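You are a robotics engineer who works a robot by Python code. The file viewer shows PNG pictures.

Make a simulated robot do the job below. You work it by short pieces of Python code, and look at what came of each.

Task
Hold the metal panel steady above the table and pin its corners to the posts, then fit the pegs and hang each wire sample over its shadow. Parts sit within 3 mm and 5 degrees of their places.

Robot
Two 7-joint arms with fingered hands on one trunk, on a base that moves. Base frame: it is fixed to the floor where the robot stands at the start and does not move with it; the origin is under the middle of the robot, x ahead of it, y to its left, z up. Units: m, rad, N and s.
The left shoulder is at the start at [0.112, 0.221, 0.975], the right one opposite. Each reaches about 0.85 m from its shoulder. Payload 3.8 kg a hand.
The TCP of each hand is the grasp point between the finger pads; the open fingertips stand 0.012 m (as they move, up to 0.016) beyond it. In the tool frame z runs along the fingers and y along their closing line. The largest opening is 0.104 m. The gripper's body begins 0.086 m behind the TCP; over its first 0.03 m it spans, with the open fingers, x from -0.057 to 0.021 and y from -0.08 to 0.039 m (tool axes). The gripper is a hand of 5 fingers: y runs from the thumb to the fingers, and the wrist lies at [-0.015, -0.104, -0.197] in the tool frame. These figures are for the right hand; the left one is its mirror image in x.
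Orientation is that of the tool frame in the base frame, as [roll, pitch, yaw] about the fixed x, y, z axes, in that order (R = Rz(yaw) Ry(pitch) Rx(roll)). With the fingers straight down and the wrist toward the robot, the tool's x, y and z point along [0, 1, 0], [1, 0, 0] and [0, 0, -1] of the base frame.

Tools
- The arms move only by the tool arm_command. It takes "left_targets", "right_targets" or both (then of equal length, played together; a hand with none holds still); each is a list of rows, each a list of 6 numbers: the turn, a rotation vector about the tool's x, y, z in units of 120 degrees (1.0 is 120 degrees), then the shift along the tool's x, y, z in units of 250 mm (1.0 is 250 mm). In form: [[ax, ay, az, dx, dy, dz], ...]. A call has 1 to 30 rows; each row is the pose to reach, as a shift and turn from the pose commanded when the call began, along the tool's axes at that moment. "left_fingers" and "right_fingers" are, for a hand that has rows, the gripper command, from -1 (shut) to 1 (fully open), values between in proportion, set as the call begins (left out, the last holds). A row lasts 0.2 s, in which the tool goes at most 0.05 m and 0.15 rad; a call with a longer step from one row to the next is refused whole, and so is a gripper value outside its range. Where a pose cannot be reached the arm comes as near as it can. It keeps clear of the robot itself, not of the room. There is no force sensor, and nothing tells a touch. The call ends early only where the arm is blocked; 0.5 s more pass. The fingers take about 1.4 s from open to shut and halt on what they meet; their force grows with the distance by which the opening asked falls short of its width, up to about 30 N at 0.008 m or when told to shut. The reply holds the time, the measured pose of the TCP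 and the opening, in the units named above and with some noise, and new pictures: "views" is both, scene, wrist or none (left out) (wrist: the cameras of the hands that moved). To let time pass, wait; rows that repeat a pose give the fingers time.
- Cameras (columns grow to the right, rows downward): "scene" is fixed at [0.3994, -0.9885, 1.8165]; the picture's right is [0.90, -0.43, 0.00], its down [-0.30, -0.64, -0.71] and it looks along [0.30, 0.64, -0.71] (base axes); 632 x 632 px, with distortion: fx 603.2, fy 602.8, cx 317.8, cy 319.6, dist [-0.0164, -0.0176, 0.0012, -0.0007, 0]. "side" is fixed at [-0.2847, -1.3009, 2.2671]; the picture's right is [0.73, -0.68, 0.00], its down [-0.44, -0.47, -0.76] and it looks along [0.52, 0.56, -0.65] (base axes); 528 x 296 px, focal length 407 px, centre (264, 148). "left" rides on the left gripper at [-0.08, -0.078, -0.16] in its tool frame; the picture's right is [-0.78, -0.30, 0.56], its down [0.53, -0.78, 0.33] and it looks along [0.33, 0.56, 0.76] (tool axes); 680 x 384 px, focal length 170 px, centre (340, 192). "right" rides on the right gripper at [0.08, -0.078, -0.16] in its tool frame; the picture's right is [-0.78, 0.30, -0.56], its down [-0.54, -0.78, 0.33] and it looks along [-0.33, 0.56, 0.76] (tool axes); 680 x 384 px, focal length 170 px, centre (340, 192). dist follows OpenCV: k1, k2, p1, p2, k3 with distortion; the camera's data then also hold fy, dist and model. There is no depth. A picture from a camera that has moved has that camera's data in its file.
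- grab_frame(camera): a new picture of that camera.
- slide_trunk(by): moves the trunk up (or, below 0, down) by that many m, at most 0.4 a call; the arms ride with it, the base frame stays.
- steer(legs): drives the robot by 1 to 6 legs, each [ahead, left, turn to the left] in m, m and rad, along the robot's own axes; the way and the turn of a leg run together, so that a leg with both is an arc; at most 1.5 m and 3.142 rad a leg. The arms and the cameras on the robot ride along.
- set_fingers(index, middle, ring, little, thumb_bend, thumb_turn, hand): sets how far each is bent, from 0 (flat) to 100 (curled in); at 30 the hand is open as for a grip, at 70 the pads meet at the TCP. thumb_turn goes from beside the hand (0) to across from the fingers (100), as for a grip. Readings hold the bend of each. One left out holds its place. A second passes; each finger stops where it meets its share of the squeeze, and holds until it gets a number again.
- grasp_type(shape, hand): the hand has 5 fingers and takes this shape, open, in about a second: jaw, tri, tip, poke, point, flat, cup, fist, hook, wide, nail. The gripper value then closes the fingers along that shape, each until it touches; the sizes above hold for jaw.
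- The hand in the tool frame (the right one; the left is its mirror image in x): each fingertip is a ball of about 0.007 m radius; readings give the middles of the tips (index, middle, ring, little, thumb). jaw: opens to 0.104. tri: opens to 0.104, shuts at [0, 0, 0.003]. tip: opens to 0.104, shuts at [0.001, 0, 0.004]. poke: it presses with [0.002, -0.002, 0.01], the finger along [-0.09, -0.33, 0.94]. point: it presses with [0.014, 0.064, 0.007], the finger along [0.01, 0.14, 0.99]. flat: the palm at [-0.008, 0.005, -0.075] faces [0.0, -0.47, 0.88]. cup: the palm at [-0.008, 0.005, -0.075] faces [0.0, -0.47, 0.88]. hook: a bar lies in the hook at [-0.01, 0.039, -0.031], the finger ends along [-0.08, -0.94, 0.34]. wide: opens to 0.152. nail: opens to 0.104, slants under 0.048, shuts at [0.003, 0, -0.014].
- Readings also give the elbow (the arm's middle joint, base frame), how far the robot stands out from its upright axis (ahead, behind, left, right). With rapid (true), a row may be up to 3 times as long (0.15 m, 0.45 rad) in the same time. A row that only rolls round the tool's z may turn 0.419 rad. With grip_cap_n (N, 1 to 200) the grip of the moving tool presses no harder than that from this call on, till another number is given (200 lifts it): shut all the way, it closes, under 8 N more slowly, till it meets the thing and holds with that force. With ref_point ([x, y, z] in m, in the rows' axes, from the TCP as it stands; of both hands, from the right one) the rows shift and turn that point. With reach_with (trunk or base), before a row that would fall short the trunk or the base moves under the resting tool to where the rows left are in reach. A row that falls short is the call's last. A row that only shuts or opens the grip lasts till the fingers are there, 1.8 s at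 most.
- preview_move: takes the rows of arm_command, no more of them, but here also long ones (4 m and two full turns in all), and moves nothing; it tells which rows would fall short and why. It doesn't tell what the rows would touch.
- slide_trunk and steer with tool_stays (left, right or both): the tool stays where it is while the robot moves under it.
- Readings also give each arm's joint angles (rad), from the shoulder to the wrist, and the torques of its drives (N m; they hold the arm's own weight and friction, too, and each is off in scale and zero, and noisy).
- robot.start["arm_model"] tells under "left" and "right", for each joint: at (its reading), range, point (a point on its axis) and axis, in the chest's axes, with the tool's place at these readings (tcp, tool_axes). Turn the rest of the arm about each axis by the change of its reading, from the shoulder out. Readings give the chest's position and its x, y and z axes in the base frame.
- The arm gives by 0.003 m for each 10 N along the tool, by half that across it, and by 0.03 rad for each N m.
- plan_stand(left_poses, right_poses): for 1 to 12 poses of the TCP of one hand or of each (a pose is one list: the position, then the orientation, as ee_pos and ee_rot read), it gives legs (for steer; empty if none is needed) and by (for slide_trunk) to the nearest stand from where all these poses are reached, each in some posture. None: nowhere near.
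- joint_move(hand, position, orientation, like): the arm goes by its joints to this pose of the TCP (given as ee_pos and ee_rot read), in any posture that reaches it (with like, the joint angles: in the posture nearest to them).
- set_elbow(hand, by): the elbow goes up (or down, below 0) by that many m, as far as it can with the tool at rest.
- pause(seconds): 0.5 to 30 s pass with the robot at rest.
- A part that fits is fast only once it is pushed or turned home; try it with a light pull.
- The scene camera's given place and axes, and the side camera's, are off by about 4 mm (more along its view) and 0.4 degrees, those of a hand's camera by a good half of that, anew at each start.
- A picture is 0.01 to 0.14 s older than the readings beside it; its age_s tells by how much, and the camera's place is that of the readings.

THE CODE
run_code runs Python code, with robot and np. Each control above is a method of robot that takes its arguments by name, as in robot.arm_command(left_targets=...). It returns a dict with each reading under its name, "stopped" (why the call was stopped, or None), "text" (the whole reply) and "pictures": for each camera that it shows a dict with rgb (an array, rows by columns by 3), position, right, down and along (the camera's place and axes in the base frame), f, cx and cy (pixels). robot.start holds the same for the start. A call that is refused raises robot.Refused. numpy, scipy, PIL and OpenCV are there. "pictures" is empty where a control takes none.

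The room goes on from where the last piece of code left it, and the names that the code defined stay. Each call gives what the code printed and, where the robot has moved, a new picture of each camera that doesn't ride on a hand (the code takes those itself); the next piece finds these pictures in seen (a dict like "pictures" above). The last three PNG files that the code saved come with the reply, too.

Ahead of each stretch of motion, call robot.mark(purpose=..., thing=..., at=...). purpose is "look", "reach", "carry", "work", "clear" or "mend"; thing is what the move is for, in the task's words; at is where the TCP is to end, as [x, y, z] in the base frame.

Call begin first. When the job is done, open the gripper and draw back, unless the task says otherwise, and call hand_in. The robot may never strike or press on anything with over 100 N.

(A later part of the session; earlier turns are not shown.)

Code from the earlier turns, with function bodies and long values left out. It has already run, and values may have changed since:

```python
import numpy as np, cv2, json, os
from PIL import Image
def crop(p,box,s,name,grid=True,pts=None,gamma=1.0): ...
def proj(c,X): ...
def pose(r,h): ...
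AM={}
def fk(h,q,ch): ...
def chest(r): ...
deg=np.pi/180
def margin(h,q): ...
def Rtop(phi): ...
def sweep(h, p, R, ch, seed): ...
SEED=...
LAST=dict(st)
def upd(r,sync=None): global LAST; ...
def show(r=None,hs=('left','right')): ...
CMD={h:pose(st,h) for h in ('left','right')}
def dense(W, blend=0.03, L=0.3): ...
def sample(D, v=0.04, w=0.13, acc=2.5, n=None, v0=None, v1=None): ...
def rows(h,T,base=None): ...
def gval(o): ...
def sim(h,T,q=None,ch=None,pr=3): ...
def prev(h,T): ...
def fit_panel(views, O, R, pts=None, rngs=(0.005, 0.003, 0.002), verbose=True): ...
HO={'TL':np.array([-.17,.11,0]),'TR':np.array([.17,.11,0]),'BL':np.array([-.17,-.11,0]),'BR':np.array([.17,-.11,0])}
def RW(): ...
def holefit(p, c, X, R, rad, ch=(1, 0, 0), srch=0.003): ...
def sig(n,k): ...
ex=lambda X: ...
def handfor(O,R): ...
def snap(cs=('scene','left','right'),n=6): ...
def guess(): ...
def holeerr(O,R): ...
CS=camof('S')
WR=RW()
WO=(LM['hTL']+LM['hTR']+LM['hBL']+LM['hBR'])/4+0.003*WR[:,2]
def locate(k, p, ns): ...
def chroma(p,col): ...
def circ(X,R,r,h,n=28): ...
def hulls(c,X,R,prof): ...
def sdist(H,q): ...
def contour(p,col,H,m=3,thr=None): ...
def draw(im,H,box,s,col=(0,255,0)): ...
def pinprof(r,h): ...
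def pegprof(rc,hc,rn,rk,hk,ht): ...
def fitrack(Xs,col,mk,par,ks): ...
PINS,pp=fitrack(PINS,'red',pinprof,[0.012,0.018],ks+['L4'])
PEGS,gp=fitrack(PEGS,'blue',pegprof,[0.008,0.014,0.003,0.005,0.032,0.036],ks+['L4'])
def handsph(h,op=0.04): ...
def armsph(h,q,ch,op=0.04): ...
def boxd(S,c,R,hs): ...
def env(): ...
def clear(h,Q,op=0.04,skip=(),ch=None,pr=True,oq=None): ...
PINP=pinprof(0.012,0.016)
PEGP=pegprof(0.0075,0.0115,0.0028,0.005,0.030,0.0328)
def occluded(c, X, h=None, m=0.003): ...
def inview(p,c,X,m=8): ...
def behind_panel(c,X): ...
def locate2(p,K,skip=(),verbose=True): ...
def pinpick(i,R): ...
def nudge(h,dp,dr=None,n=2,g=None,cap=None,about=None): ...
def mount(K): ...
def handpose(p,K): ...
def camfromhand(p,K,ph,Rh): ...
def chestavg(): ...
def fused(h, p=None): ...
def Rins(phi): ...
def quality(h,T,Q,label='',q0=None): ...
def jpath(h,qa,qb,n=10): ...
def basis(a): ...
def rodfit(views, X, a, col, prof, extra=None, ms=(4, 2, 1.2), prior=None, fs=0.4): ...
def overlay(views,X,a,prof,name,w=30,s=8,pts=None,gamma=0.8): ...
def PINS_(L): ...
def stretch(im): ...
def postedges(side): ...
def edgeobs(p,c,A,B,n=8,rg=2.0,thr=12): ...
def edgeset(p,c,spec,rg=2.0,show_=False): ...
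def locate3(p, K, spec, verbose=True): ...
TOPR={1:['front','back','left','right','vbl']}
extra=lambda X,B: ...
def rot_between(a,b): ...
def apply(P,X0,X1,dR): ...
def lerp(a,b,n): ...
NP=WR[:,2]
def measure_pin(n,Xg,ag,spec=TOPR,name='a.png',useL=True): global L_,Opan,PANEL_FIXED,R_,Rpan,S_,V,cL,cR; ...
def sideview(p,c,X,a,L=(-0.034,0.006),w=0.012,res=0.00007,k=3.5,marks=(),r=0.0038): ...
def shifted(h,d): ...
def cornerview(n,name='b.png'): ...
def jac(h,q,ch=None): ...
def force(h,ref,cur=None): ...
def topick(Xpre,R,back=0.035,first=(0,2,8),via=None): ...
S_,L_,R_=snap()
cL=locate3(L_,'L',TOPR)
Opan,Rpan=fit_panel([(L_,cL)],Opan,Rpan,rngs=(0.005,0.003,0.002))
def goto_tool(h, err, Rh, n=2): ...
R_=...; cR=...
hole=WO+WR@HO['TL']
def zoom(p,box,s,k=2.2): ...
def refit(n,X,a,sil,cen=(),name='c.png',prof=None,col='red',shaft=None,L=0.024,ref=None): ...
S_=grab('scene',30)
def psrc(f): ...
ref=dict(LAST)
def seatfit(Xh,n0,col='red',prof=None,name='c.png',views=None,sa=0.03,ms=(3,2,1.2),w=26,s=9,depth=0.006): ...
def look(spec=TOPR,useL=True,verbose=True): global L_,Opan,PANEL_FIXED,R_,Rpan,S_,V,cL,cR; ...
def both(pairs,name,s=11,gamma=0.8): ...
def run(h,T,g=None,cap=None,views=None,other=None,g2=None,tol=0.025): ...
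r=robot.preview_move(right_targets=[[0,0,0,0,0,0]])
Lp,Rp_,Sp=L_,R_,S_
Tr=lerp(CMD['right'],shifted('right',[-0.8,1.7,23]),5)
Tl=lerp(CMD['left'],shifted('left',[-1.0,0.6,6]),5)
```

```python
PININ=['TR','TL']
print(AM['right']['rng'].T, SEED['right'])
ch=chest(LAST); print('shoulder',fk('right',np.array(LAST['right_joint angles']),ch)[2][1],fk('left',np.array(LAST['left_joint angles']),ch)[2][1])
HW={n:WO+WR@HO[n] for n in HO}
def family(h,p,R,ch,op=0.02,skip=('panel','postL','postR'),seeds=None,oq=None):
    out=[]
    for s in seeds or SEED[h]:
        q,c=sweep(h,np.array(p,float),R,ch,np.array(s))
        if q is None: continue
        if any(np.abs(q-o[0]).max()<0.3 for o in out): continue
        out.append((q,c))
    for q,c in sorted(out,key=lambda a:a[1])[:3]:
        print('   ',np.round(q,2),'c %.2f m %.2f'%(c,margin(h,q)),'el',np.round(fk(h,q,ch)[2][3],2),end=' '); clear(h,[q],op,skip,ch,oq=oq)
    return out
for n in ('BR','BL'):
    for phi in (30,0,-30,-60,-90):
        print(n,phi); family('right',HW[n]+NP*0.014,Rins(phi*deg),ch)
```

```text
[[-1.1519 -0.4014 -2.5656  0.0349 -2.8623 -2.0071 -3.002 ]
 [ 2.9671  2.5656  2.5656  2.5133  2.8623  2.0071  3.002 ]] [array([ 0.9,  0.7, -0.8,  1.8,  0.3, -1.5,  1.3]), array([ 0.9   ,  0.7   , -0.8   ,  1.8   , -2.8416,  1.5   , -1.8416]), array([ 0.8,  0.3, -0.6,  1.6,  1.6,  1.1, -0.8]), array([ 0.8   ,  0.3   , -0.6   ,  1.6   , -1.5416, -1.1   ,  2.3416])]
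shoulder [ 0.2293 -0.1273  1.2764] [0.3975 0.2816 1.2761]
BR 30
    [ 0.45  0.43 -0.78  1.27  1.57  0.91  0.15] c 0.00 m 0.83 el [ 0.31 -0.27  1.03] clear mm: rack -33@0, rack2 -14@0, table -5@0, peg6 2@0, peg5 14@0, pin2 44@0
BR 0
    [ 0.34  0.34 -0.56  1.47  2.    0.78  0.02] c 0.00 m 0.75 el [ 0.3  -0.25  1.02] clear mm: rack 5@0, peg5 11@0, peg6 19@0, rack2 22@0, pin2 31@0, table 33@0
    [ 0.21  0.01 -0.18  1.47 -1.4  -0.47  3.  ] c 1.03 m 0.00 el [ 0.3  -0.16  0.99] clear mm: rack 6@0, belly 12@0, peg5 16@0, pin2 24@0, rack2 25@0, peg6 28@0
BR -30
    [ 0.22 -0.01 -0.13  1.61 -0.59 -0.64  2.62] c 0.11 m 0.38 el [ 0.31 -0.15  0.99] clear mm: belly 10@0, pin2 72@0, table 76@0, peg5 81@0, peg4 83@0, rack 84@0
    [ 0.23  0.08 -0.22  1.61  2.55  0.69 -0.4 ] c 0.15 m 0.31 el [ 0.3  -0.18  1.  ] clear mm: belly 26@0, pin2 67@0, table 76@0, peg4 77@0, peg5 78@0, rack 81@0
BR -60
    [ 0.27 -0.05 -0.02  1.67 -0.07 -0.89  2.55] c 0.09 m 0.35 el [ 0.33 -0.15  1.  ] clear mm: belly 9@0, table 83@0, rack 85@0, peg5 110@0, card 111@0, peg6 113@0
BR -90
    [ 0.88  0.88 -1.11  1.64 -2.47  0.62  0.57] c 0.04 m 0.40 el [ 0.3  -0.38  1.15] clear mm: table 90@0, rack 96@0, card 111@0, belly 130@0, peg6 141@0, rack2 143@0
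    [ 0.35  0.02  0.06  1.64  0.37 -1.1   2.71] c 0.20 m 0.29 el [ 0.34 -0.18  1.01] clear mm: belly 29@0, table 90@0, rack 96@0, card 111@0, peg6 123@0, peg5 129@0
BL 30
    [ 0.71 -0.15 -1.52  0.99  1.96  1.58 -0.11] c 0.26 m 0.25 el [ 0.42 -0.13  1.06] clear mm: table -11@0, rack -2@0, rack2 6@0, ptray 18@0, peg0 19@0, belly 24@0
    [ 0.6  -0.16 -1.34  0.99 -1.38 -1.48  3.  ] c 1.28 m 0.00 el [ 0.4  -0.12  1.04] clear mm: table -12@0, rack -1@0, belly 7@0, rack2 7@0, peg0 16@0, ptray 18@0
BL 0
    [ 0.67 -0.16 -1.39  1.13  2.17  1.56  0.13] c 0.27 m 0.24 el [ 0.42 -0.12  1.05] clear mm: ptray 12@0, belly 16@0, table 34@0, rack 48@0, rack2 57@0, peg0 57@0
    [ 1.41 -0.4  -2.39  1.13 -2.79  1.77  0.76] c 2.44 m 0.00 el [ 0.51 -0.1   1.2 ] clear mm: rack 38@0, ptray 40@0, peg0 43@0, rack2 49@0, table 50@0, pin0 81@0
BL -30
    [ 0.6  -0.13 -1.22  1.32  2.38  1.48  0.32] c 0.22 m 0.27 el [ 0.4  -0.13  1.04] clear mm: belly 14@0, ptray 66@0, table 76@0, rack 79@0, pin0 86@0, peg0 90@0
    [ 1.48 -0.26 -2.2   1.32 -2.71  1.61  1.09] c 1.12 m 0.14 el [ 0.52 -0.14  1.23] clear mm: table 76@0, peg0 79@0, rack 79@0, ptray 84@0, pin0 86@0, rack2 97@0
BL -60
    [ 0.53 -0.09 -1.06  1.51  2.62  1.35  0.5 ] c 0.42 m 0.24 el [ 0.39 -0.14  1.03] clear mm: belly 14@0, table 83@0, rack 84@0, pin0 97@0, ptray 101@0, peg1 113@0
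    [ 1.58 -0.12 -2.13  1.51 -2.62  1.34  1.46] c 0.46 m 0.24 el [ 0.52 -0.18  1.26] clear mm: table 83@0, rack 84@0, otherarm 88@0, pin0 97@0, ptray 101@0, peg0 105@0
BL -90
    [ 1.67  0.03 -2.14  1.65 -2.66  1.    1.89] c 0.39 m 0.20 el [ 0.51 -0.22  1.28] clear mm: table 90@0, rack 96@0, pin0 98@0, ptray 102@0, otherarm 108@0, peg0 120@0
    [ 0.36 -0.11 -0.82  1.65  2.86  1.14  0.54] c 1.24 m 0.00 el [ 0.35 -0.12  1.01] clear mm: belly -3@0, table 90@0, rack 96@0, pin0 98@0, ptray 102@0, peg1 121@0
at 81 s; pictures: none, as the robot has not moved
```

```python
SE=list(SEED['right'])+[np.array([0.8,0.3,-1.0,1.6,-1.0,-0.7,0.3]),np.array([0.8,0.3,-1.0,1.6,0.5,-0.7,-1.0]),np.array([1.4,0.5,-1.6,1.6,0.5,-0.7,-1.0])]
for n in ('BL',):
    for phi in (170,190,210,230):
        print(n,phi); family('right',HW[n]+NP*0.014,Rins(phi*deg),ch,seeds=SE)
for i in (2,0):
    for phi in (0,45,90,135,180):
        R=Rtop(phi*deg); print('pin',i,phi); family('right',pinpick(i,R),R,ch,op=0.04,skip=('rack','pin%d'%i),seeds=SE)
```

```text
BL 170
    [ 1.07  0.43 -1.74  1.53 -1.57 -0.54  1.25] c 0.00 m 0.83 el [ 0.41 -0.31  1.13] clear mm: rack -17@0, pin0 -13@0, table 11@0, rack2 20@0, pin2 36@0, peg2 36@0
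    [ 1.06  0.43 -1.72  1.53  1.55  0.53 -1.89] c 0.00 m 0.83 el [ 0.41 -0.31  1.13] clear mm: rack -17@0, pin0 -13@0, table 11@0, rack2 20@0, pin2 36@0, peg2 36@0
BL 190
    [ 1.32  0.41 -1.96  1.63 -1.07 -0.5   0.72] c 0.00 m 0.61 el [ 0.44 -0.31  1.19] clear mm: rack 14@0, pin0 24@0, pin2 30@0, peg2 39@0, rack2 41@0, table 42@0
    [ 0.24  0.04 -0.58  1.63 -2.07  0.5   0.53] c 0.01 m 0.44 el [ 0.31 -0.16  1.  ] clear mm: rack 14@0, belly 14@0, pin0 24@0, pin2 30@0, peg2 39@0, rack2 41@0
BL 210
    [ 1.44  0.37 -2.    1.69 -0.48 -0.47 -0.01] c 0.00 m 0.56 el [ 0.45 -0.31  1.22] clear mm: pin2 45@0, rack 53@0, peg3 60@0, pin0 63@0, peg2 63@0, peg4 75@0
    [ 0.52  0.28 -0.95  1.69  0.5  -0.49 -1.93] c 0.00 m 0.69 el [ 0.35 -0.24  1.03] clear mm: pin2 45@0, rack 53@0, peg3 60@0, pin0 63@0, peg2 63@0, belly 67@0
    [ 0.27  0.03 -0.62  1.69 -2.54  0.66  0.69] c 0.14 m 0.33 el [ 0.32 -0.15  1.  ] clear mm: belly 13@0, pin2 45@0, rack 53@0, peg3 60@0, pin0 63@0, peg2 63@0
BL 230
    [ 0.91  0.37 -1.36  1.72  0.23 -0.67 -1.53] c 0.00 m 0.78 el [ 0.4  -0.29  1.1 ] clear mm: pin2 84@0, peg3 94@0, table 94@0, rack 96@0, peg2 97@0, pin0 99@0
    [ 1.39  0.35 -1.88  1.72  0.08 -0.61 -0.85] c 0.00 m 0.69 el [ 0.46 -0.3   1.21] clear mm: pin2 84@0, peg3 94@0, table 94@0, rack 96@0, peg2 97@0, peg1 99@0
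    [ 0.5   0.19 -0.91  1.72 -2.86  0.77  1.05] c 0.99 m 0.00 el [ 0.35 -0.21  1.03] clear mm: belly 55@0, pin2 84@0, peg3 94@0, table 94@0, rack 96@0, peg2 97@0
pin 2 0
    [ 1.65  0.27 -2.14  1.77 -1.89  1.61 -0.35] c 0.07 m 0.39 el [ 0.48 -0.29  1.27] clear mm: peg4 12@0, rack2 22@0, table 30@0, peg3 31@0, peg5 35@0, peg2 53@0
    [ 1.57  0.32 -2.06  1.77  1.18 -1.69  2.76] c 0.40 m 0.24 el [ 0.47 -0.3   1.25] clear mm: peg4 12@0, rack2 22@0, table 30@0, peg3 31@0, peg5 35@0, peg2 53@0
    [ 0.18 -0.17 -0.53  1.77  2.36  1.99 -1.7 ] c 1.74 m 0.02 el [ 0.31 -0.09  1.  ] clear mm: belly -26@0, peg4 12@0, rack2 22@0, table 30@0, peg3 31@0, peg5 35@0
pin 2 45
    [ 1.46  0.61 -1.99  2.06  0.63 -1.5   2.11] c 0.01 m 0.45 el [ 0.41 -0.36  1.23] clear mm: rack2 18@0, peg3 18@0, peg5 27@0, peg4 29@0, table 30@0, peg2 41@0
    [ 1.58  0.55 -2.11  2.06 -2.45  1.44 -0.94] c 0.05 m 0.41 el [ 0.42 -0.35  1.26] clear mm: rack2 18@0, peg3 18@0, peg5 27@0, peg4 29@0, table 30@0, peg2 41@0
    [ 0.04  0.09 -0.54  2.06  2.69  1.63 -2.27] c 0.49 m 0.17 el [ 0.25 -0.15  0.98] clear mm: belly 10@0, rack2 18@0, peg3 18@0, peg5 27@0, peg4 29@0, table 30@0
pin 2 90
    [ 1.51  0.87 -2.05  2.14  0.49 -0.9   1.39] c 0.06 m 0.37 el [ 0.34 -0.4   1.24] clear mm: peg4 11@0, rack2 17@0, peg3 20@0, table 30@0, peg5 47@0, peg2 60@0
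    [ 1.51  0.87 -2.05  2.14 -2.65  0.9  -1.75] c 0.39 m 0.21 el [ 0.34 -0.4   1.24] clear mm: peg4 11@0, rack2 17@0, peg3 20@0, table 30@0, peg5 47@0, peg2 60@0
pin 2 135
    [ 0.78  0.94 -1.15  1.95  1.22 -0.85 -0.28] c 0.00 m 0.57 el [ 0.28 -0.38  1.14] clear mm: peg4 17@0, rack2 18@0, table 30@0, peg5 31@0, peg3 44@0, peg2 68@0
    [ 1.47  0.95 -1.95  1.95  1.39 -0.51 -0.13] c 0.00 m 0.57 el [ 0.32 -0.4   1.24] clear mm: peg4 17@0, rack2 18@0, table 30@0, peg5 31@0, peg3 44@0, peg2 68@0
    [ 0.34  0.69 -0.6   1.95  1.03 -1.17 -0.46] c 0.00 m 0.57 el [ 0.25 -0.32  1.06] clear mm: peg4 17@0, rack2 18@0, table 30@0, peg5 31@0, peg3 44@0, peg2 68@0
pin 2 180
    [ 0.92  0.75 -1.17  1.61  1.7  -1.25 -1.27] c 0.00 m 0.75 el [ 0.34 -0.36  1.14] clear mm: rack2 23@0, table 30@0, peg3 32@0, peg4 40@0, peg5 43@0, peg2 44@0
    [ 1.56  0.73 -2.03  1.61 -0.88  0.86  1.68] c 0.00 m 0.54 el [ 0.38 -0.38  1.25] clear mm: rack2 23@0, table 30@0, peg3 32@0, peg4 40@0, peg5 43@0, peg2 44@0
    [ 1.2   0.79 -1.54  1.61  1.92 -1.08 -1.31] c 0.00 m 0.91 el [ 0.35 -0.38  1.19] clear mm: rack2 23@0, table 30@0, peg3 32@0, peg4 40@0, peg5 43@0, peg2 44@0
pin 0 0
    [ 1.61 -0.08 -2.1   1.58 -1.73  1.67 -0.24] c 0.23 m 0.33 el [ 0.51 -0.19  1.26] clear mm: peg1 14@0, rack2 22@0, peg2 23@0, table 30@0, peg0 40@0, peg3 52@0
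    [ 1.55 -0.04 -2.03  1.58  1.34 -1.74  2.89] c 0.90 m 0.11 el [ 0.51 -0.2   1.25] clear mm: peg1 14@0, rack2 22@0, peg2 23@0, table 30@0, peg0 40@0, peg3 52@0
pin 0 45
    [ 1.6   0.13 -2.1   1.92 -2.25  1.53 -0.73] c 0.01 m 0.46 el [ 0.5  -0.25  1.26] clear mm: rack2 18@0, peg0 22@0, peg1 23@0, peg2 25@0, table 30@0, belly 37@0
    [ 1.57  0.15 -2.08  1.92  0.86 -1.56  2.39] c 0.01 m 0.45 el [ 0.49 -0.26  1.25] clear mm: rack2 18@0, peg0 22@0, peg1 23@0, peg2 25@0, table 30@0, belly 37@0
    [ 0.17  0.01 -0.9   1.92  2.62  1.8  -1.98] c 0.69 m 0.21 el [ 0.29 -0.13  0.99] clear mm: belly -1@0, rack2 18@0, peg0 22@0, peg1 23@0, peg2 25@0, table 30@0
pin 0 90
    [ 1.41  0.51 -1.96  2.1   0.48 -1.17  1.58] c 0.03 m 0.41 el [ 0.42 -0.34  1.21] clear mm: peg1 8@0, rack2 17@0, table 30@0, peg0 33@0, peg2 34@0, belly 53@0
    [ 1.61  0.42 -2.15  2.1  -2.62  1.09 -1.38] c 0.31 m 0.25 el [ 0.45 -0.32  1.26] clear mm: peg1 8@0, rack2 17@0, table 30@0, peg0 33@0, peg2 34@0, pin2 58@0
pin 0 135
    [ 0.81  0.68 -1.27  2.    0.88 -0.95  0.09] c 0.00 m 0.52 el [ 0.33 -0.34  1.11] clear mm: rack2 18@0, peg1 21@0, peg2 21@0, table 30@0, peg0 55@0, peg3 56@0
    [ 1.31  0.69 -1.81  2.    0.94 -0.67  0.38] c 0.00 m 0.52 el [ 0.38 -0.37  1.2 ] clear mm: rack2 18@0, peg1 21@0, peg2 21@0, table 30@0, peg0 55@0, peg3 56@0
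    [ 0.5   0.55 -0.94  2.    0.78 -1.14 -0.11] c 0.00 m 0.52 el [ 0.3  -0.3   1.05] clear mm: rack2 18@0, peg1 21@0, peg2 21@0, table 30@0, peg0 55@0, peg3 56@0
pin 0 180
    [ 0.98  0.56 -1.32  1.68  1.57 -1.12 -0.98] c 0.00 m 0.83 el [ 0.38 -0.33  1.13] clear mm: rack2 23@0, table 30@0, peg0 33@0, peg1 37@0, peg2 39@0, peg3 58@0
    [ 1.54  0.51 -2.    1.68 -1.04  0.71  2.02] c 0.00 m 0.56 el [ 0.43 -0.34  1.25] clear mm: rack2 23@0, table 30@0, peg0 33@0, peg1 37@0, peg2 39@0, peg3 58@0
at 81 s; pictures: none, as the robot has not moved
```

```python
def tohole(Xh,Ri,start,lift=0.045,pre=0.013+0.024+0.004,back=0.02,via=None):
    p,R0=start
    W=[start,(p+[0,0,lift],R0)]+(via or [])+[(Xh+NP*(pre+back),Ri),(Xh+NP*pre,Ri)]
    return sample(dense(W,0.025),v=0.045,w=0.14,v0=(0.012,0.012),v1=(0.012,0.005))
def topick2(start,Xpre,R,back=0.035,first=(0,2,8),via=None,over=0.045):
    p,R0=start; T0=[(p+NP*d/1e3,R0) for d in first]
    W=[T0[-1],(T0[-1][0]+NP*back,R0)]+(via or [])+[(Xpre+[0,0,over],R),(Xpre,R)]
    return T0+sample(dense(W,0.025),v=0.045,w=0.14,v0=(0.015,0.0),v1=(0.012,0.005))
qn=np.array(LAST['right_joint angles'])
for php,phi in ((95,-30),(70,-30),(130,230),(140,250)):
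    print('====',php,phi)
    R=Rtop(php*deg); pk=pinpick(2,R); T=topick2(CMD['right'],pk,R); Q=sim('right',T,pr=0); quality('right',T,Q,'pick2',qn); clear('right',Q[5:],0.04,('pin2','rack'))
    T2=tohole(HW['BR'],Rins(phi*deg),(pk,R)); T2+=lerp(T2[-1],(HW['BR']+NP*0.0135,T2[-1][1]),2); Q2=sim('right',T2,Q[-1],pr=0); quality('right',T2,Q2,'BR',Q[-1]); clear('right',Q2[2:],0.02,('pin2','panel','postR'))
    for php2,phi2 in ((135,220),(160,225)):
        R=Rtop(php2*deg); pk=pinpick(0,R); T3=topick2(T2[-1],pk,R); Q3=sim('right',T3,Q2[-1],pr=0); quality('right',T3,Q3,' pick0 %d'%php2,Q2[-1]); clear('right',Q3[5:],0.04,('pin0','pin2','rack'))
        T4=tohole(HW['BL'],Rins(phi2*deg),(pk,R)); T4+=lerp(T4[-1],(HW['BL']+NP*0.0135,T4[-1][1]),2); Q4=sim('right',T4,Q3[-1],pr=0); quality('right',T4,Q4,' BL',Q3[-1]); clear('right',Q4[2:],0.02,('pin0','pin2','panel','postL'))
```

```text
==== 95 -30
pick2 n 21 end [ 0.77  0.93 -1.25  2.13  0.51 -1.03  0.84] margin 0.15 maxdq 0.19 travel 5.8 min|j6| 0.82 err 0.0000 elbow [ 0.28 -0.38  1.14]
clear mm: peg4 10@15, rack2 17@15, peg3 22@15, table 30@15, NTL 39@0, peg5 46@15
BR n 26 end [ 0.27  0.19 -0.32  1.61 -0.58 -0.75  2.87] margin 0.13 maxdq 0.16 travel 7.7 min|j6| 0.63 err 0.0000 elbow [ 0.3  -0.21  1.  ]
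clear mm: rack 25@0, peg4 27@0, peg3 35@0, rack2 41@0, belly 44@23, table 53@0
 pick0 135 n 30 end [ 1.94  0.32 -2.49  2.    0.42 -0.25  1.45] margin 0.06 maxdq 0.23 travel 10.1 min|j6| 0.19 err 0.0000 elbow [ 0.45 -0.3   1.35]
clear mm: rack2 18@24, peg1 21@24, peg2 21@24, table 30@24, peg5 36@2, peg4 43@2
 BL n 23 end [ 1.93 -0.05 -2.55  1.71 -0.42 -0.69  0.55] margin 0.00 maxdq 0.12 travel 4.4 min|j6| 0.22 err 0.0000 elbow [ 0.5  -0.21  1.35]
clear mm: rack 25@0, peg1 31@0, peg2 39@0, rack2 42@0, peg0 52@0, table 53@0
 pick0 160 n 31 end [ 1.71 -0.4   2.57  1.8  -1.25 -1.6   3.  ] margin 0.00 maxdq 2.12 travel 12.3 min|j6| 0.75 err 0.2026 elbow [ 0.52 -0.14  1.28]
clear mm: belly -64@5, table -19@25, rack2 -15@25, peg5 -8@24, peg4 -7@22, peg6 -1@16
 BL n 22 end [ 1.1  -0.4   2.57  0.03 -1.06 -0.54  2.13] margin 0.00 maxdq 0.53 travel 6.9 min|j6| 0.54 err 0.1900 elbow [ 0.48 -0.12  1.12]
clear mm: table -23@15, peg4 -13@0, peg5 -5@1, rack2 -5@0, rack 8@2, peg6 21@2
==== 70 -30
pick2 n 21 end [ 0.41  0.67 -0.91  2.14  0.16 -1.44  1.04] margin 0.17 maxdq 0.17 travel 5.5 min|j6| 0.84 err 0.0000 elbow [ 0.26 -0.32  1.06]
clear mm: peg3 14@15, rack2 17@15, peg4 20@15, table 30@15, peg5 39@15, NTL 40@0
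BR n 24 end [ 0.21 -0.09 -0.06  1.61 -0.58 -0.6   2.52] margin 0.29 maxdq 0.10 travel 6.6 min|j6| 0.60 err 0.0000 elbow [ 0.31 -0.13  1.  ]
clear mm: belly -6@17, rack 25@0, peg4 30@0, peg3 31@0, rack2 41@0, table 53@0
 pick0 135 n 30 end [ 1.85  0.42 -2.39  2.    0.68 -0.31  1.09] margin 0.15 maxdq 0.23 travel 10.6 min|j6| 0.19 err 0.0000 elbow [ 0.44 -0.32  1.32]
clear mm: belly 1@0, rack2 18@24, peg1 21@24, peg2 21@24, table 30@24, panel 47@0
 BL n 23 end [ 1.93 -0.05 -2.55  1.71 -0.42 -0.69  0.55] margin 0.00 maxdq 0.09 travel 4.1 min|j6| 0.29 err 0.0000 elbow [ 0.5  -0.21  1.35]
clear mm: rack 25@0, peg1 31@0, peg2 39@0, rack2 42@0, peg0 52@0, table 53@0
 pick0 160 n 31 end [ 1.71 -0.4   2.57  1.8  -1.25 -1.6   3.  ] margin 0.00 maxdq 2.12 travel 12.6 min|j6| 0.60 err 0.2026 elbow [ 0.52 -0.14  1.28]
clear mm: belly -65@3, table -19@25, rack2 -15@25, peg5 -8@24, peg4 -7@22, peg6 -1@16
 BL n 22 end [ 1.1  -0.4   2.57  0.03 -1.06 -0.54  2.13] margin 0.00 maxdq 0.53 travel 6.9 min|j6| 0.54 err 0.1900 elbow [ 0.48 -0.12  1.12]
clear mm: table -23@15, peg4 -13@0, peg5 -5@1, rack2 -5@0, rack 8@2, peg6 21@2
==== 130 230
pick2 n 21 end [ 1.61  0.91 -2.13  1.98  1.24 -0.43  0.15] margin 0.21 maxdq 0.28 travel 9.1 min|j6| 0.43 err 0.0000 elbow [ 0.33 -0.4   1.26]
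clear mm: peg4 15@15, rack2 18@15, table 30@15, peg5 32@15, NTL 40@0, peg3 41@15
BR n 24 end [ 1.57  0.9  -2.07  1.45  0.2   0.23 -1.05] margin 0.30 maxdq 0.09 travel 5.2 min|j6| 0.03 err 0.0000 elbow [ 0.33 -0.4   1.25]
clear mm: rack 25@0, peg4 30@0, rack2 42@0, peg3 44@0, peg5 48@0, table 53@0
 pick0 135 n 24 end [ 1.39  0.68 -1.89  2.    0.94 -0.63  0.44] margin 0.35 maxdq 0.13 travel 5.8 min|j6| 0.02 err 0.0000 elbow [ 0.39 -0.37  1.22]
clear mm: rack2 18@18, peg1 21@18, peg2 21@18, table 30@18, panel 49@0, postR 54@0
 BL n 23 end [ 1.59  0.29 -2.13  1.71 -0.26 -0.54 -0.16] margin 0.41 maxdq 0.10 travel 3.9 min|j6| 0.54 err 0.0000 elbow [ 0.47 -0.29  1.26]
clear mm: rack 25@0, peg1 31@0, peg2 39@0, rack2 42@0, peg0 52@0, table 53@0
 pick0 160 n 23 end [ 1.79  0.44 -2.32  1.84  2.1  -0.29 -0.71] margin 0.00 maxdq 0.30 travel 6.8 min|j6| 0.03 err 0.0000 elbow [ 0.44 -0.33  1.31]
clear mm: rack2 23@17, peg2 29@17, table 30@17, peg1 35@17, peg0 43@16, panel 49@0
 BL n 22 end [ 1.96 -0.08 -2.56  1.71  2.82  0.67 -2.7 ] margin 0.00 maxdq 0.75 travel 6.9 min|j6| 0.05 err 0.0078 elbow [ 0.5  -0.2   1.35]
clear mm: rack 24@0, peg1 38@0, peg2 42@0, rack2 44@0, peg0 45@0, table 52@0
==== 140 250
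pick2 n 21 end [ 1.85  0.76 -2.41  1.91  1.84 -0.25 -0.43] margin 0.09 maxdq 0.80 travel 11.7 min|j6| 0.12 err 0.0000 elbow [ 0.36 -0.39  1.31]
clear mm: rack2 19@15, peg4 19@15, table 30@15, peg5 30@15, NTL 40@0, peg3 46@15
BR n 25 end [ 1.74  0.84 -2.28  1.56  0.04 -0.04 -1.04] margin 0.02 maxdq 0.13 travel 5.1 min|j6| 0.04 err 0.0000 elbow [ 0.35 -0.4   1.29]
clear mm: rack 25@0, peg4 32@0, rack2 42@0, peg3 47@0, peg5 47@0, table 53@0
 pick0 135 n 26 end [ 1.48  0.65 -1.99  2.    0.94 -0.57  0.51] margin 0.14 maxdq 0.12 travel 5.7 min|j6| 0.04 err 0.0000 elbow [ 0.4  -0.36  1.23]
clear mm: rack2 18@20, peg1 21@20, peg2 21@20, table 30@20, panel 49@0, postR 53@0
 BL n 23 end [ 1.65  0.25 -2.21  1.71 -0.3  -0.56 -0.04] margin 0.34 maxdq 0.10 travel 3.9 min|j6| 0.56 err 0.0000 elbow [ 0.48 -0.28  1.27]
clear mm: rack 25@0, peg1 31@0, peg2 39@0, rack2 42@0, peg0 52@0, table 53@0
 pick0 160 n 24 end [ 1.79  0.44 -2.32  1.84  2.11 -0.29 -0.72] margin 0.00 maxdq 0.21 travel 5.8 min|j6| 0.04 err 0.0000 elbow [ 0.44 -0.33  1.31]
clear mm: rack2 23@18, peg2 29@18, table 30@18, peg1 35@18, peg0 43@17, panel 50@0
 BL n 22 end [ 1.96 -0.08 -2.56  1.71  2.82  0.67 -2.7 ] margin 0.00 maxdq 0.74 travel 6.9 min|j6| 0.05 err 0.0078 elbow [ 0.5  -0.2   1.35]
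clear mm: rack 24@0, peg1 38@0, peg2 42@0, rack2 44@0, peg0 45@0, table 52@0
at 81 s; pictures: none, as the robot has not moved
```

```python
for php,phi,php2,phi2 in ((85,-30,95,215),(85,-35,110,215),(110,210,120,215),(115,220,115,215),(100,205,110,210)):
    print('====',php,phi,php2,phi2)
    R=Rtop(php*deg); pk=pinpick(2,R); T=topick2(CMD['right'],pk,R); Q=sim('right',T,pr=0); quality('right',T,Q,'pick2',qn); clear('right',Q[5:],0.04,('pin2','rack'))
    T2=tohole(HW['BR'],Rins(phi*deg),(pk,R)); T2+=lerp(T2[-1],(HW['BR']+NP*0.0135,T2[-1][1]),2); Q2=sim('right',T2,Q[-1],pr=0); quality('right',T2,Q2,'BR',Q[-1]); clear('right',Q2[2:],0.02,('pin2','panel','postR'))
    R=Rtop(php2*deg); pk=pinpick(0,R); T3=topick2(T2[-1],pk,R); Q3=sim('right',T3,Q2[-1],pr=0); quality('right',T3,Q3,' pick0 %d'%php2,Q2[-1]); clear('right',Q3[5:],0.04,('pin0','pin2','rack'))
    T4=tohole(HW['BL'],Rins(phi2*deg),(pk,R)); T4+=lerp(T4[-1],(HW['BL']+NP*0.0135,T4[-1][1]),2); Q4=sim('right',T4,Q3[-1],pr=0); quality('right',T4,Q4,' BL',Q3[-1]); clear('right',Q4[2:],0.02,('pin0','pin2','panel','postL'))
Image.fromarray(crop(L_,(0,0,680,384),2,None,pts=proj(cL,np.array([HW[n] for n in HW])))).save('a.png'); print(cL['t'])
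```

```text
==== 85 -30 95 215
pick2 n 21 end [ 0.61  0.85 -1.1   2.14  0.37 -1.2   0.95] margin 0.15 maxdq 0.18 travel 5.5 min|j6| 0.84 err 0.0000 elbow [ 0.27 -0.36  1.11]
clear mm: peg4 13@15, rack2 17@15, peg3 18@15, table 30@15, NTL 39@0, peg5 45@15
BR n 25 end [ 0.24  0.1  -0.23  1.61 -0.59 -0.7   2.76] margin 0.24 maxdq 0.13 travel 7.1 min|j6| 0.70 err 0.0000 elbow [ 0.3  -0.18  1.  ]
clear mm: rack 25@0, peg4 28@0, belly 29@22, peg3 33@0, rack2 41@0, table 53@0
 pick0 95 n 27 end [ 0.72  0.58 -1.3   2.1   0.29 -1.31  0.97] margin 0.24 maxdq 0.12 travel 7.4 min|j6| 0.70 err 0.0000 elbow [ 0.33 -0.32  1.08]
clear mm: peg1 8@21, rack2 17@21, table 30@21, peg2 32@21, peg0 35@21, belly 36@0
 BL n 26 end [ 1.43  0.37 -1.97  1.7  -0.3  -0.48 -0.25] margin 0.34 maxdq 0.08 travel 5.3 min|j6| 0.48 err 0.0000 elbow [ 0.45 -0.31  1.22]
clear mm: rack 24@0, peg1 26@0, belly 38@6, peg2 39@17, rack2 40@0, peg3 43@18
==== 85 -35 110 215
pick2 n 21 end [ 0.61  0.85 -1.1   2.14  0.37 -1.2   0.95] margin 0.15 maxdq 0.18 travel 5.5 min|j6| 0.84 err 0.0000 elbow [ 0.27 -0.36  1.11]
clear mm: peg4 13@15, rack2 17@15, peg3 18@15, table 30@15, NTL 39@0, peg5 45@15
BR n 26 end [ 0.25  0.12 -0.24  1.63 -0.49 -0.74  2.76] margin 0.24 maxdq 0.13 travel 6.9 min|j6| 0.74 err 0.0000 elbow [ 0.3  -0.19  1.  ]
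clear mm: rack 24@0, peg4 28@0, peg3 33@0, belly 33@23, rack2 40@0, table 52@0
 pick0 110 n 28 end [ 0.92  0.67 -1.46  2.09  0.5  -1.07  0.82] margin 0.24 maxdq 0.14 travel 8.2 min|j6| 0.58 err 0.0000 elbow [ 0.35 -0.35  1.12]
clear mm: peg1 10@22, rack2 17@22, peg2 25@22, table 30@22, belly 39@0, peg0 44@22
 BL n 24 end [ 1.44  0.37 -1.98  1.7  -0.31 -0.48 -0.23] margin 0.35 maxdq 0.07 travel 4.9 min|j6| 0.48 err 0.0000 elbow [ 0.45 -0.31  1.22]
clear mm: rack 26@0, peg1 27@0, peg2 40@0, belly 41@5, rack2 42@0, peg3 45@16
==== 110 210 120 215
pick2 n 21 end [ 1.04  1.   -1.51  2.08  0.74 -0.79  0.6 ] margin 0.17 maxdq 0.21 travel 6.6 min|j6| 0.77 err 0.0000 elbow [ 0.29 -0.4   1.18]
clear mm: peg4 10@15, rack2 17@15, peg3 30@15, table 30@15, peg5 39@15, NTL 39@0
BR n 24 end [ 1.19  0.93 -1.59  1.32 -0.07  0.48 -0.71] margin 0.35 maxdq 0.12 travel 5.7 min|j6| 0.02 err 0.0000 elbow [ 0.32 -0.4   1.2 ]
clear mm: rack 25@0, peg4 27@0, peg3 38@0, rack2 41@0, peg5 51@0, table 53@0
 pick0 120 n 24 end [ 1.11  0.7  -1.63  2.06  0.66 -0.89  0.7 ] margin 0.35 maxdq 0.15 travel 6.4 min|j6| 0.04 err 0.0000 elbow [ 0.36 -0.36  1.16]
clear mm: peg1 14@18, rack2 17@18, peg2 22@18, table 30@18, panel 49@0, peg0 49@18
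 BL n 24 end [ 1.48  0.35 -2.03  1.7  -0.34 -0.49 -0.16] margin 0.38 maxdq 0.08 travel 4.5 min|j6| 0.49 err 0.0000 elbow [ 0.46 -0.3   1.23]
clear mm: rack 24@0, peg1 28@0, peg2 39@0, rack2 41@0, belly 44@5, peg3 46@16
==== 115 220 115 215
pick2 n 21 end [ 1.15  1.   -1.62  2.06  0.84 -0.72  0.5 ] margin 0.18 maxdq 0.21 travel 7.1 min|j6| 0.72 err 0.0000 elbow [ 0.29 -0.4   1.2 ]
clear mm: peg4 11@15, rack2 17@15, table 30@15, peg3 33@15, peg5 37@15, NTL 39@0
BR n 24 end [ 1.46  0.92 -1.95  1.39  0.21  0.36 -0.97] margin 0.38 maxdq 0.11 travel 5.6 min|j6| 0.04 err 0.0000 elbow [ 0.33 -0.4   1.24]
clear mm: rack 26@0, peg4 28@0, peg3 40@0, rack2 42@0, peg5 51@0, table 54@0
 pick0 115 n 25 end [ 0.83  0.67 -1.35  2.08  0.55 -1.05  0.63] margin 0.35 maxdq 0.14 travel 6.5 min|j6| 0.00 err 0.0000 elbow [ 0.34 -0.34  1.11]
clear mm: peg1 12@19, rack2 17@19, peg2 24@19, table 30@19, peg0 46@19, panel 49@0
 BL n 24 end [ 1.34  0.4  -1.87  1.7  -0.23 -0.46 -0.41] margin 0.36 maxdq 0.07 travel 4.8 min|j6| 0.46 err 0.0000 elbow [ 0.44 -0.31  1.2 ]
clear mm: rack 25@0, peg1 28@0, peg2 39@0, rack2 41@0, belly 42@5, peg3 45@16
==== 100 205 110 210
pick2 n 21 end [ 0.85  0.96 -1.33  2.12  0.58 -0.95  0.77] margin 0.15 maxdq 0.20 travel 6.0 min|j6| 0.81 err 0.0000 elbow [ 0.28 -0.39  1.15]
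clear mm: peg4 9@15, rack2 17@15, peg3 24@15, table 30@15, NTL 39@0, peg5 44@15
BR n 24 end [ 0.94  0.89 -1.21  1.28 -0.39  0.56 -0.47] margin 0.32 maxdq 0.14 travel 6.5 min|j6| 0.04 err 0.0000 elbow [ 0.3  -0.38  1.16]
clear mm: rack 26@0, peg4 27@0, peg3 36@0, rack2 42@0, peg5 54@0, table 54@0
 pick0 110 n 24 end [ 1.08  0.67 -1.62  2.09  0.52 -1.02  0.93] margin 0.32 maxdq 0.16 travel 7.5 min|j6| 0.03 err 0.0000 elbow [ 0.37 -0.36  1.15]
clear mm: peg1 10@18, rack2 17@18, peg2 25@18, table 30@18, peg0 44@18, panel 49@0
 BL n 24 end [ 1.48  0.35 -2.05  1.69 -0.51 -0.49  0.07] margin 0.35 maxdq 0.09 travel 4.7 min|j6| 0.49 err 0.0000 elbow [ 0.46 -0.3   1.23]
clear mm: rack 25@0, peg1 27@0, peg2 35@15, peg3 36@16, belly 40@5, rack2 41@0
[ 0.7282 -0.1964  1.3782]
at 81 s; pictures: a.png
```

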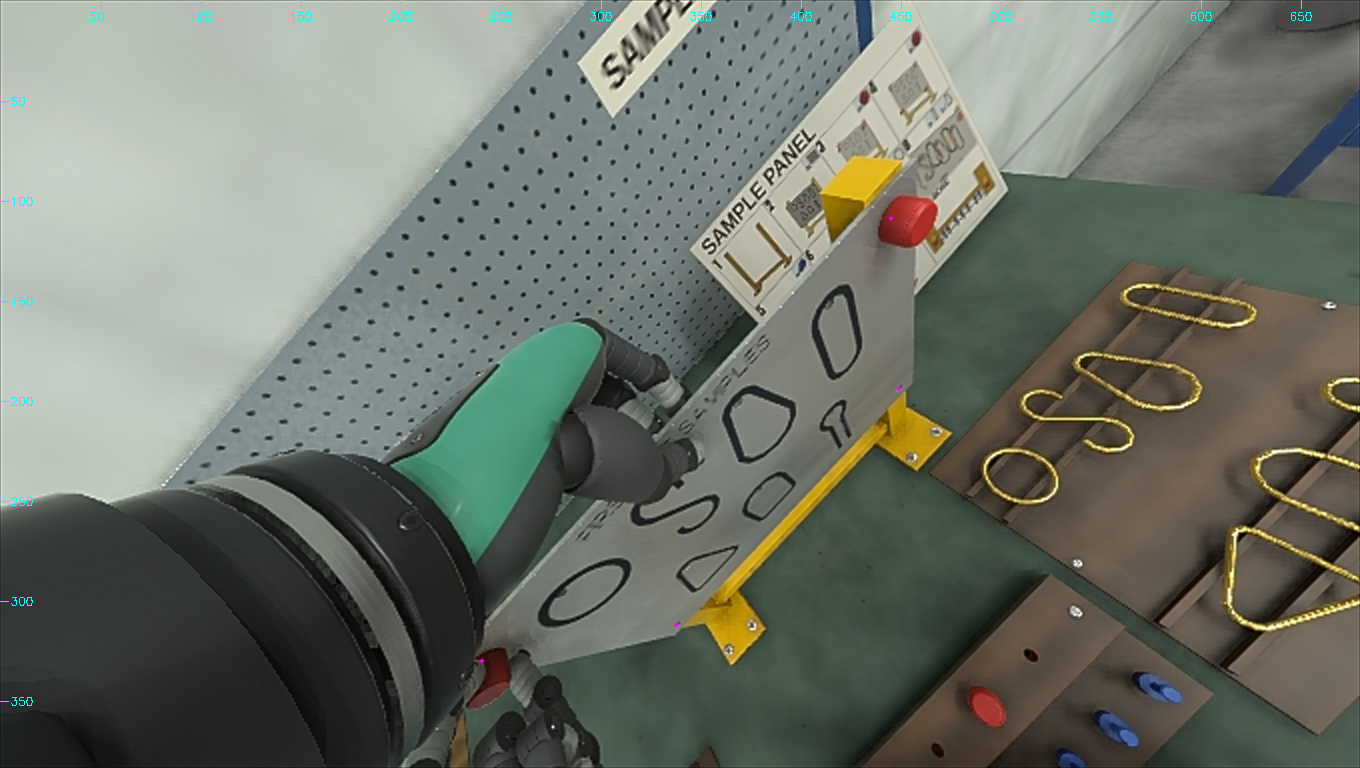

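```python
Rk_=Rtop(85*deg); pk=pinpick(2,Rk_)
T=topick2(CMD['right'],pk+[0,0,0.006],Rk_); Q=sim('right',T,pr=0); quality('right',T,Q); clear('right',Q[5:],0.04,('pin2','rack'))
Tl=lerp(CMD['left'],shifted('left',[0,1.0,-0.5]),4); Tl+=[Tl[-1]]*(len(T)-4)
prev('right',T)
robot.mark(purpose='reach',thing='bottom right pin',at=[float(x) for x in pk])
run('right',T,g=gval(0.04),other=Tl); show()
def atpick(i,kind='red',name='a.png'):
    global S_,L_,R_,cR
    S_,L_,R_=snap(); cR=locate2(R_,'R'); ph,Rh=handpose(R_,'R'); pf,Rf=fused('right',R_); X=(PINS if kind=='red' else PEGS)[i]
    print('part in tool (cam)',np.round((X-ph)@Rh*1e3,1),' (fused)',np.round((X-pf)@Rf*1e3,1),'tilt',np.round(Rh[2],3))
    overlay([(R_,cR,1),(S_,CS,1)],X,np.array([0,0,1.]),PINP if kind=='red' else PEGP,name,w=40,s=6); return (X-ph)@Rh,(X-pf)@Rf,Rh
e1,e2,Rh=atpick(2)
```

```text
n 21 end [ 0.62  0.85 -1.09  2.16  0.38 -1.21  0.95] margin 0.14 maxdq 0.19 travel 5.6 min|j6| 0.84 err 0.0000 elbow [ 0.27 -0.36  1.11]
clear mm: peg4 15@15, peg3 19@15, rack2 23@15, table 36@15, NTL 39@0, peg5 49@15
every row is in reach
right fingertips at the last pose, as now bent (base frame): [[0.65, -0.15, 0.904], [0.647, -0.168, 0.904], [0.628, -0.182, 0.973], [0.624, -0.192, 0.978], [0.618, -0.155, 0.905]]
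left [ 0.8357 -0.1697  1.2186] [3.077 0.087 1.161] open 0.0007  dev mm [-0.4  1.7  1.7] mrad [-1. -2. -0.]
   q [1.642, 0.243, -1.236, 1.328, 0.949, -1.473, 1.023] tau [20.13, -0.21, 8.88, 1.61, -1.12, 1.46, 0.15] bend [68.0, 71.0, 73.0, 71.0, 72.0, 100.0]
right [ 0.636  -0.1578  0.9092] [ 3.139 -0.002  1.443] open 0.0394  dev mm [ 1.2 -0.2  1.2] mrad [ 2. -3. -3.]
   q [0.627, 0.853, -1.101, 2.155, 0.386, -1.211, 0.955] tau [9.57, 2.46, 5.9, 3.78, -0.66, 0.41, -0.05] bend [54.0, 54.0, 95.0, 96.0, 54.0, 100.0]
t 86.5 base [0.2955, 0.084, -0.395] chest [0.278, 0.0917, 1.2779] [0.9243, -0.3803, -0.0326]
locate R 3 6 0 d [ 1.8  0.4  4.1 -0.7  1.5  0.4] res 0.36
part in tool (cam) [-0.3  0.9 20.6]  (fused) [-0.5 -0.4 21.3] tilt [ 0.003  0.003 -1.   ]
at 86 s; pictures: scene, side, a.png
```

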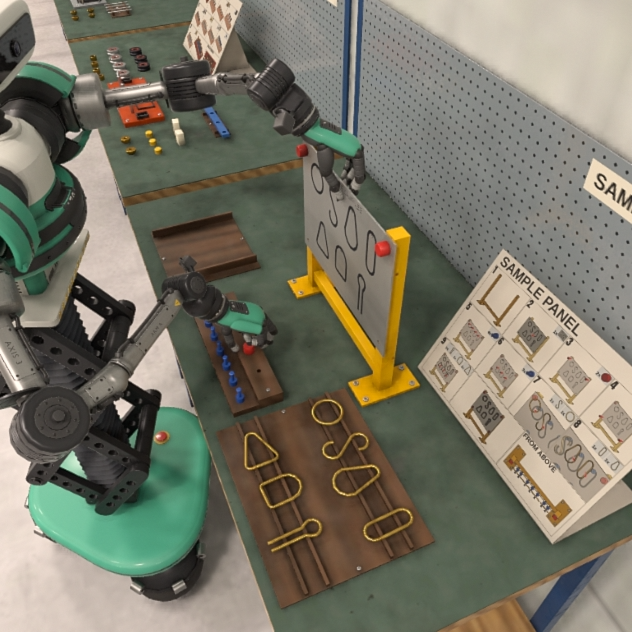

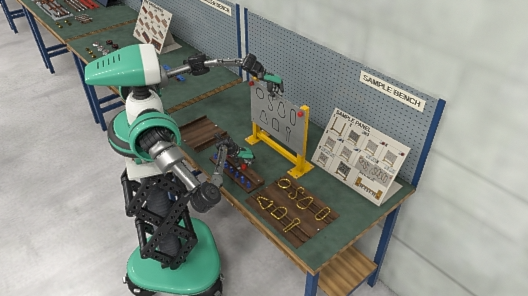

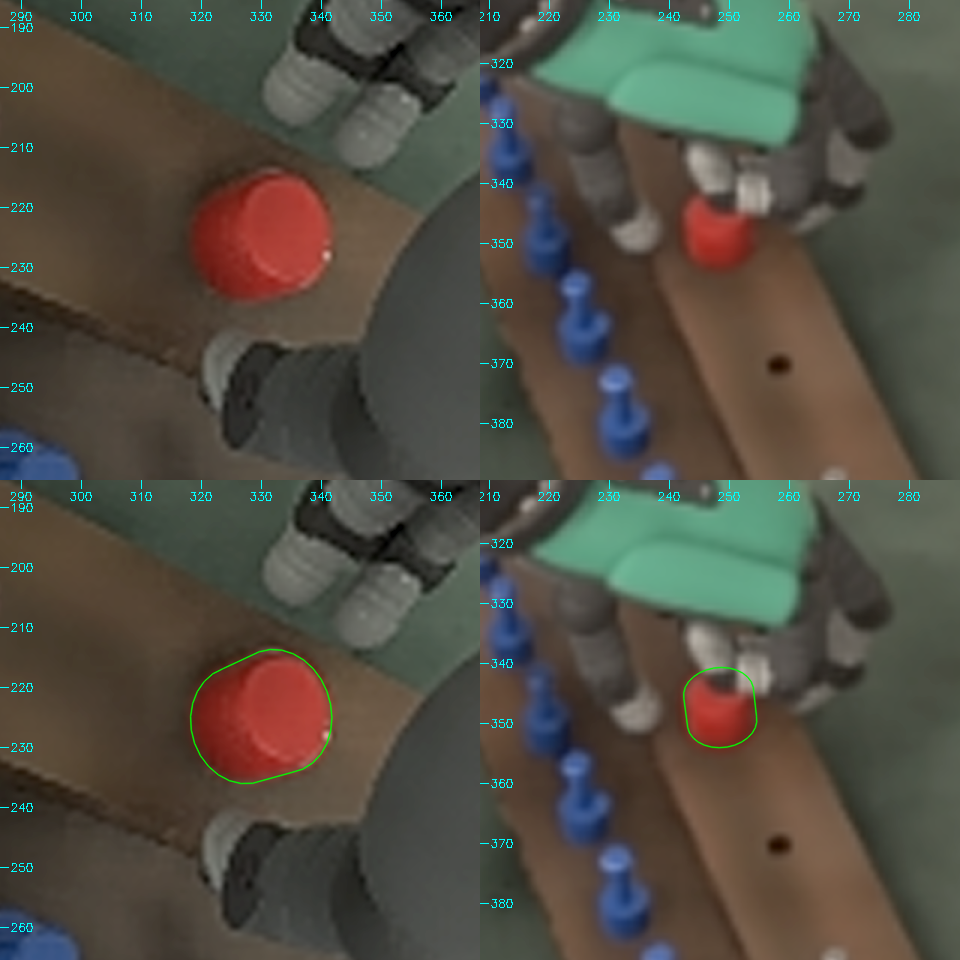

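```python
cL=locate3(L_,'L',TOPR); Opan,Rpan=fit_panel([(L_,cL)],Opan,Rpan,verbose=False); holeerr(Opan,Rpan); O,R=fit_panel([(S_,CS)],Opan,Rpan,verbose=False); holeerr(O,R)
for n,nm in (('TL','b.png'),('TR','c.png')):
    seatfit(HW[n],[0,1.5],views=[(L_,cL,1),(S_,CS,0.8)],name=nm,w=18,s=10)
goto_tool('right',np.array([-0.2,-0.3,6.8])/1e3,Rh,2); run('right',[CMD['right']],g=gval(0.014)); show(hs=('right',)); print(LAST['right_fingertips'])
e1,e2,Rh=atpick(2)
```

```text
edges 40 d [-0.8  0.9  0.1  0.2  0.5 -1.2] res px 0.13
TL [ 0.44 -1.09  0.45]  TR [ 0.44 -0.91  0.39]  BL [ 0.56 -1.09  0.31]  BR [ 0.56 -0.91  0.25]  
TL [-0.4  -2.07 -0.24]  TR [-0.4  -2.17 -0.39]  BL [-0.46 -2.07 -0.07]  BR [-0.46 -2.17 -0.22]  
start 0 res 0.14 head [-0.06 -0.04  1.83] axis [-0.006 -0.005  1.   ]
start 1.5 res 0.14 head [-0.06 -0.04  1.83] axis [-0.006 -0.005  1.   ]
start 0 res 0.15 head [-0.01 -0.01  1.62] axis [-0.001  0.003  1.   ]
start 1.5 res 0.15 head [-0.01 -0.01  1.62] axis [-0.001  0.003  1.   ]
right [ 0.6349 -0.1566  0.9009] [ 3.139 -0.002  1.443] open 0.0164  dev mm [ 0.4  1.2 -0.3] mrad [ 2. -3. -3.]
   q [0.616, 0.848, -1.108, 2.143, 0.368, -1.197, 0.958] tau [9.94, 2.83, 5.94, 3.95, -0.6, 0.39, -0.05] bend [64.0, 65.0, 98.0, 99.0, 63.0, 100.0]
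t 88.6 base [0.2955, 0.084, -0.395] chest [0.278, 0.0914, 1.2779] [0.9242, -0.3804, -0.0327]
[[0.0091, 0.0138, 0.0048], [-0.0094, 0.0145, 0.0029], [-0.0253, -0.0072, -0.0606], [-0.0366, -0.0075, -0.0659], [0.0007, -0.0152, 0.0026]]
locate R 3 7 0 d [ 0.7  4.   1.3 -0.7  1.6 -1.8] res 0.34
part in tool (cam) [-0.8  1.1 13. ]  (fused) [-1.  -0.5 13.3] tilt [ 0.002  0.002 -1.   ]
at 89 s; pictures: scene, side, b.png, c.png, a.png
```

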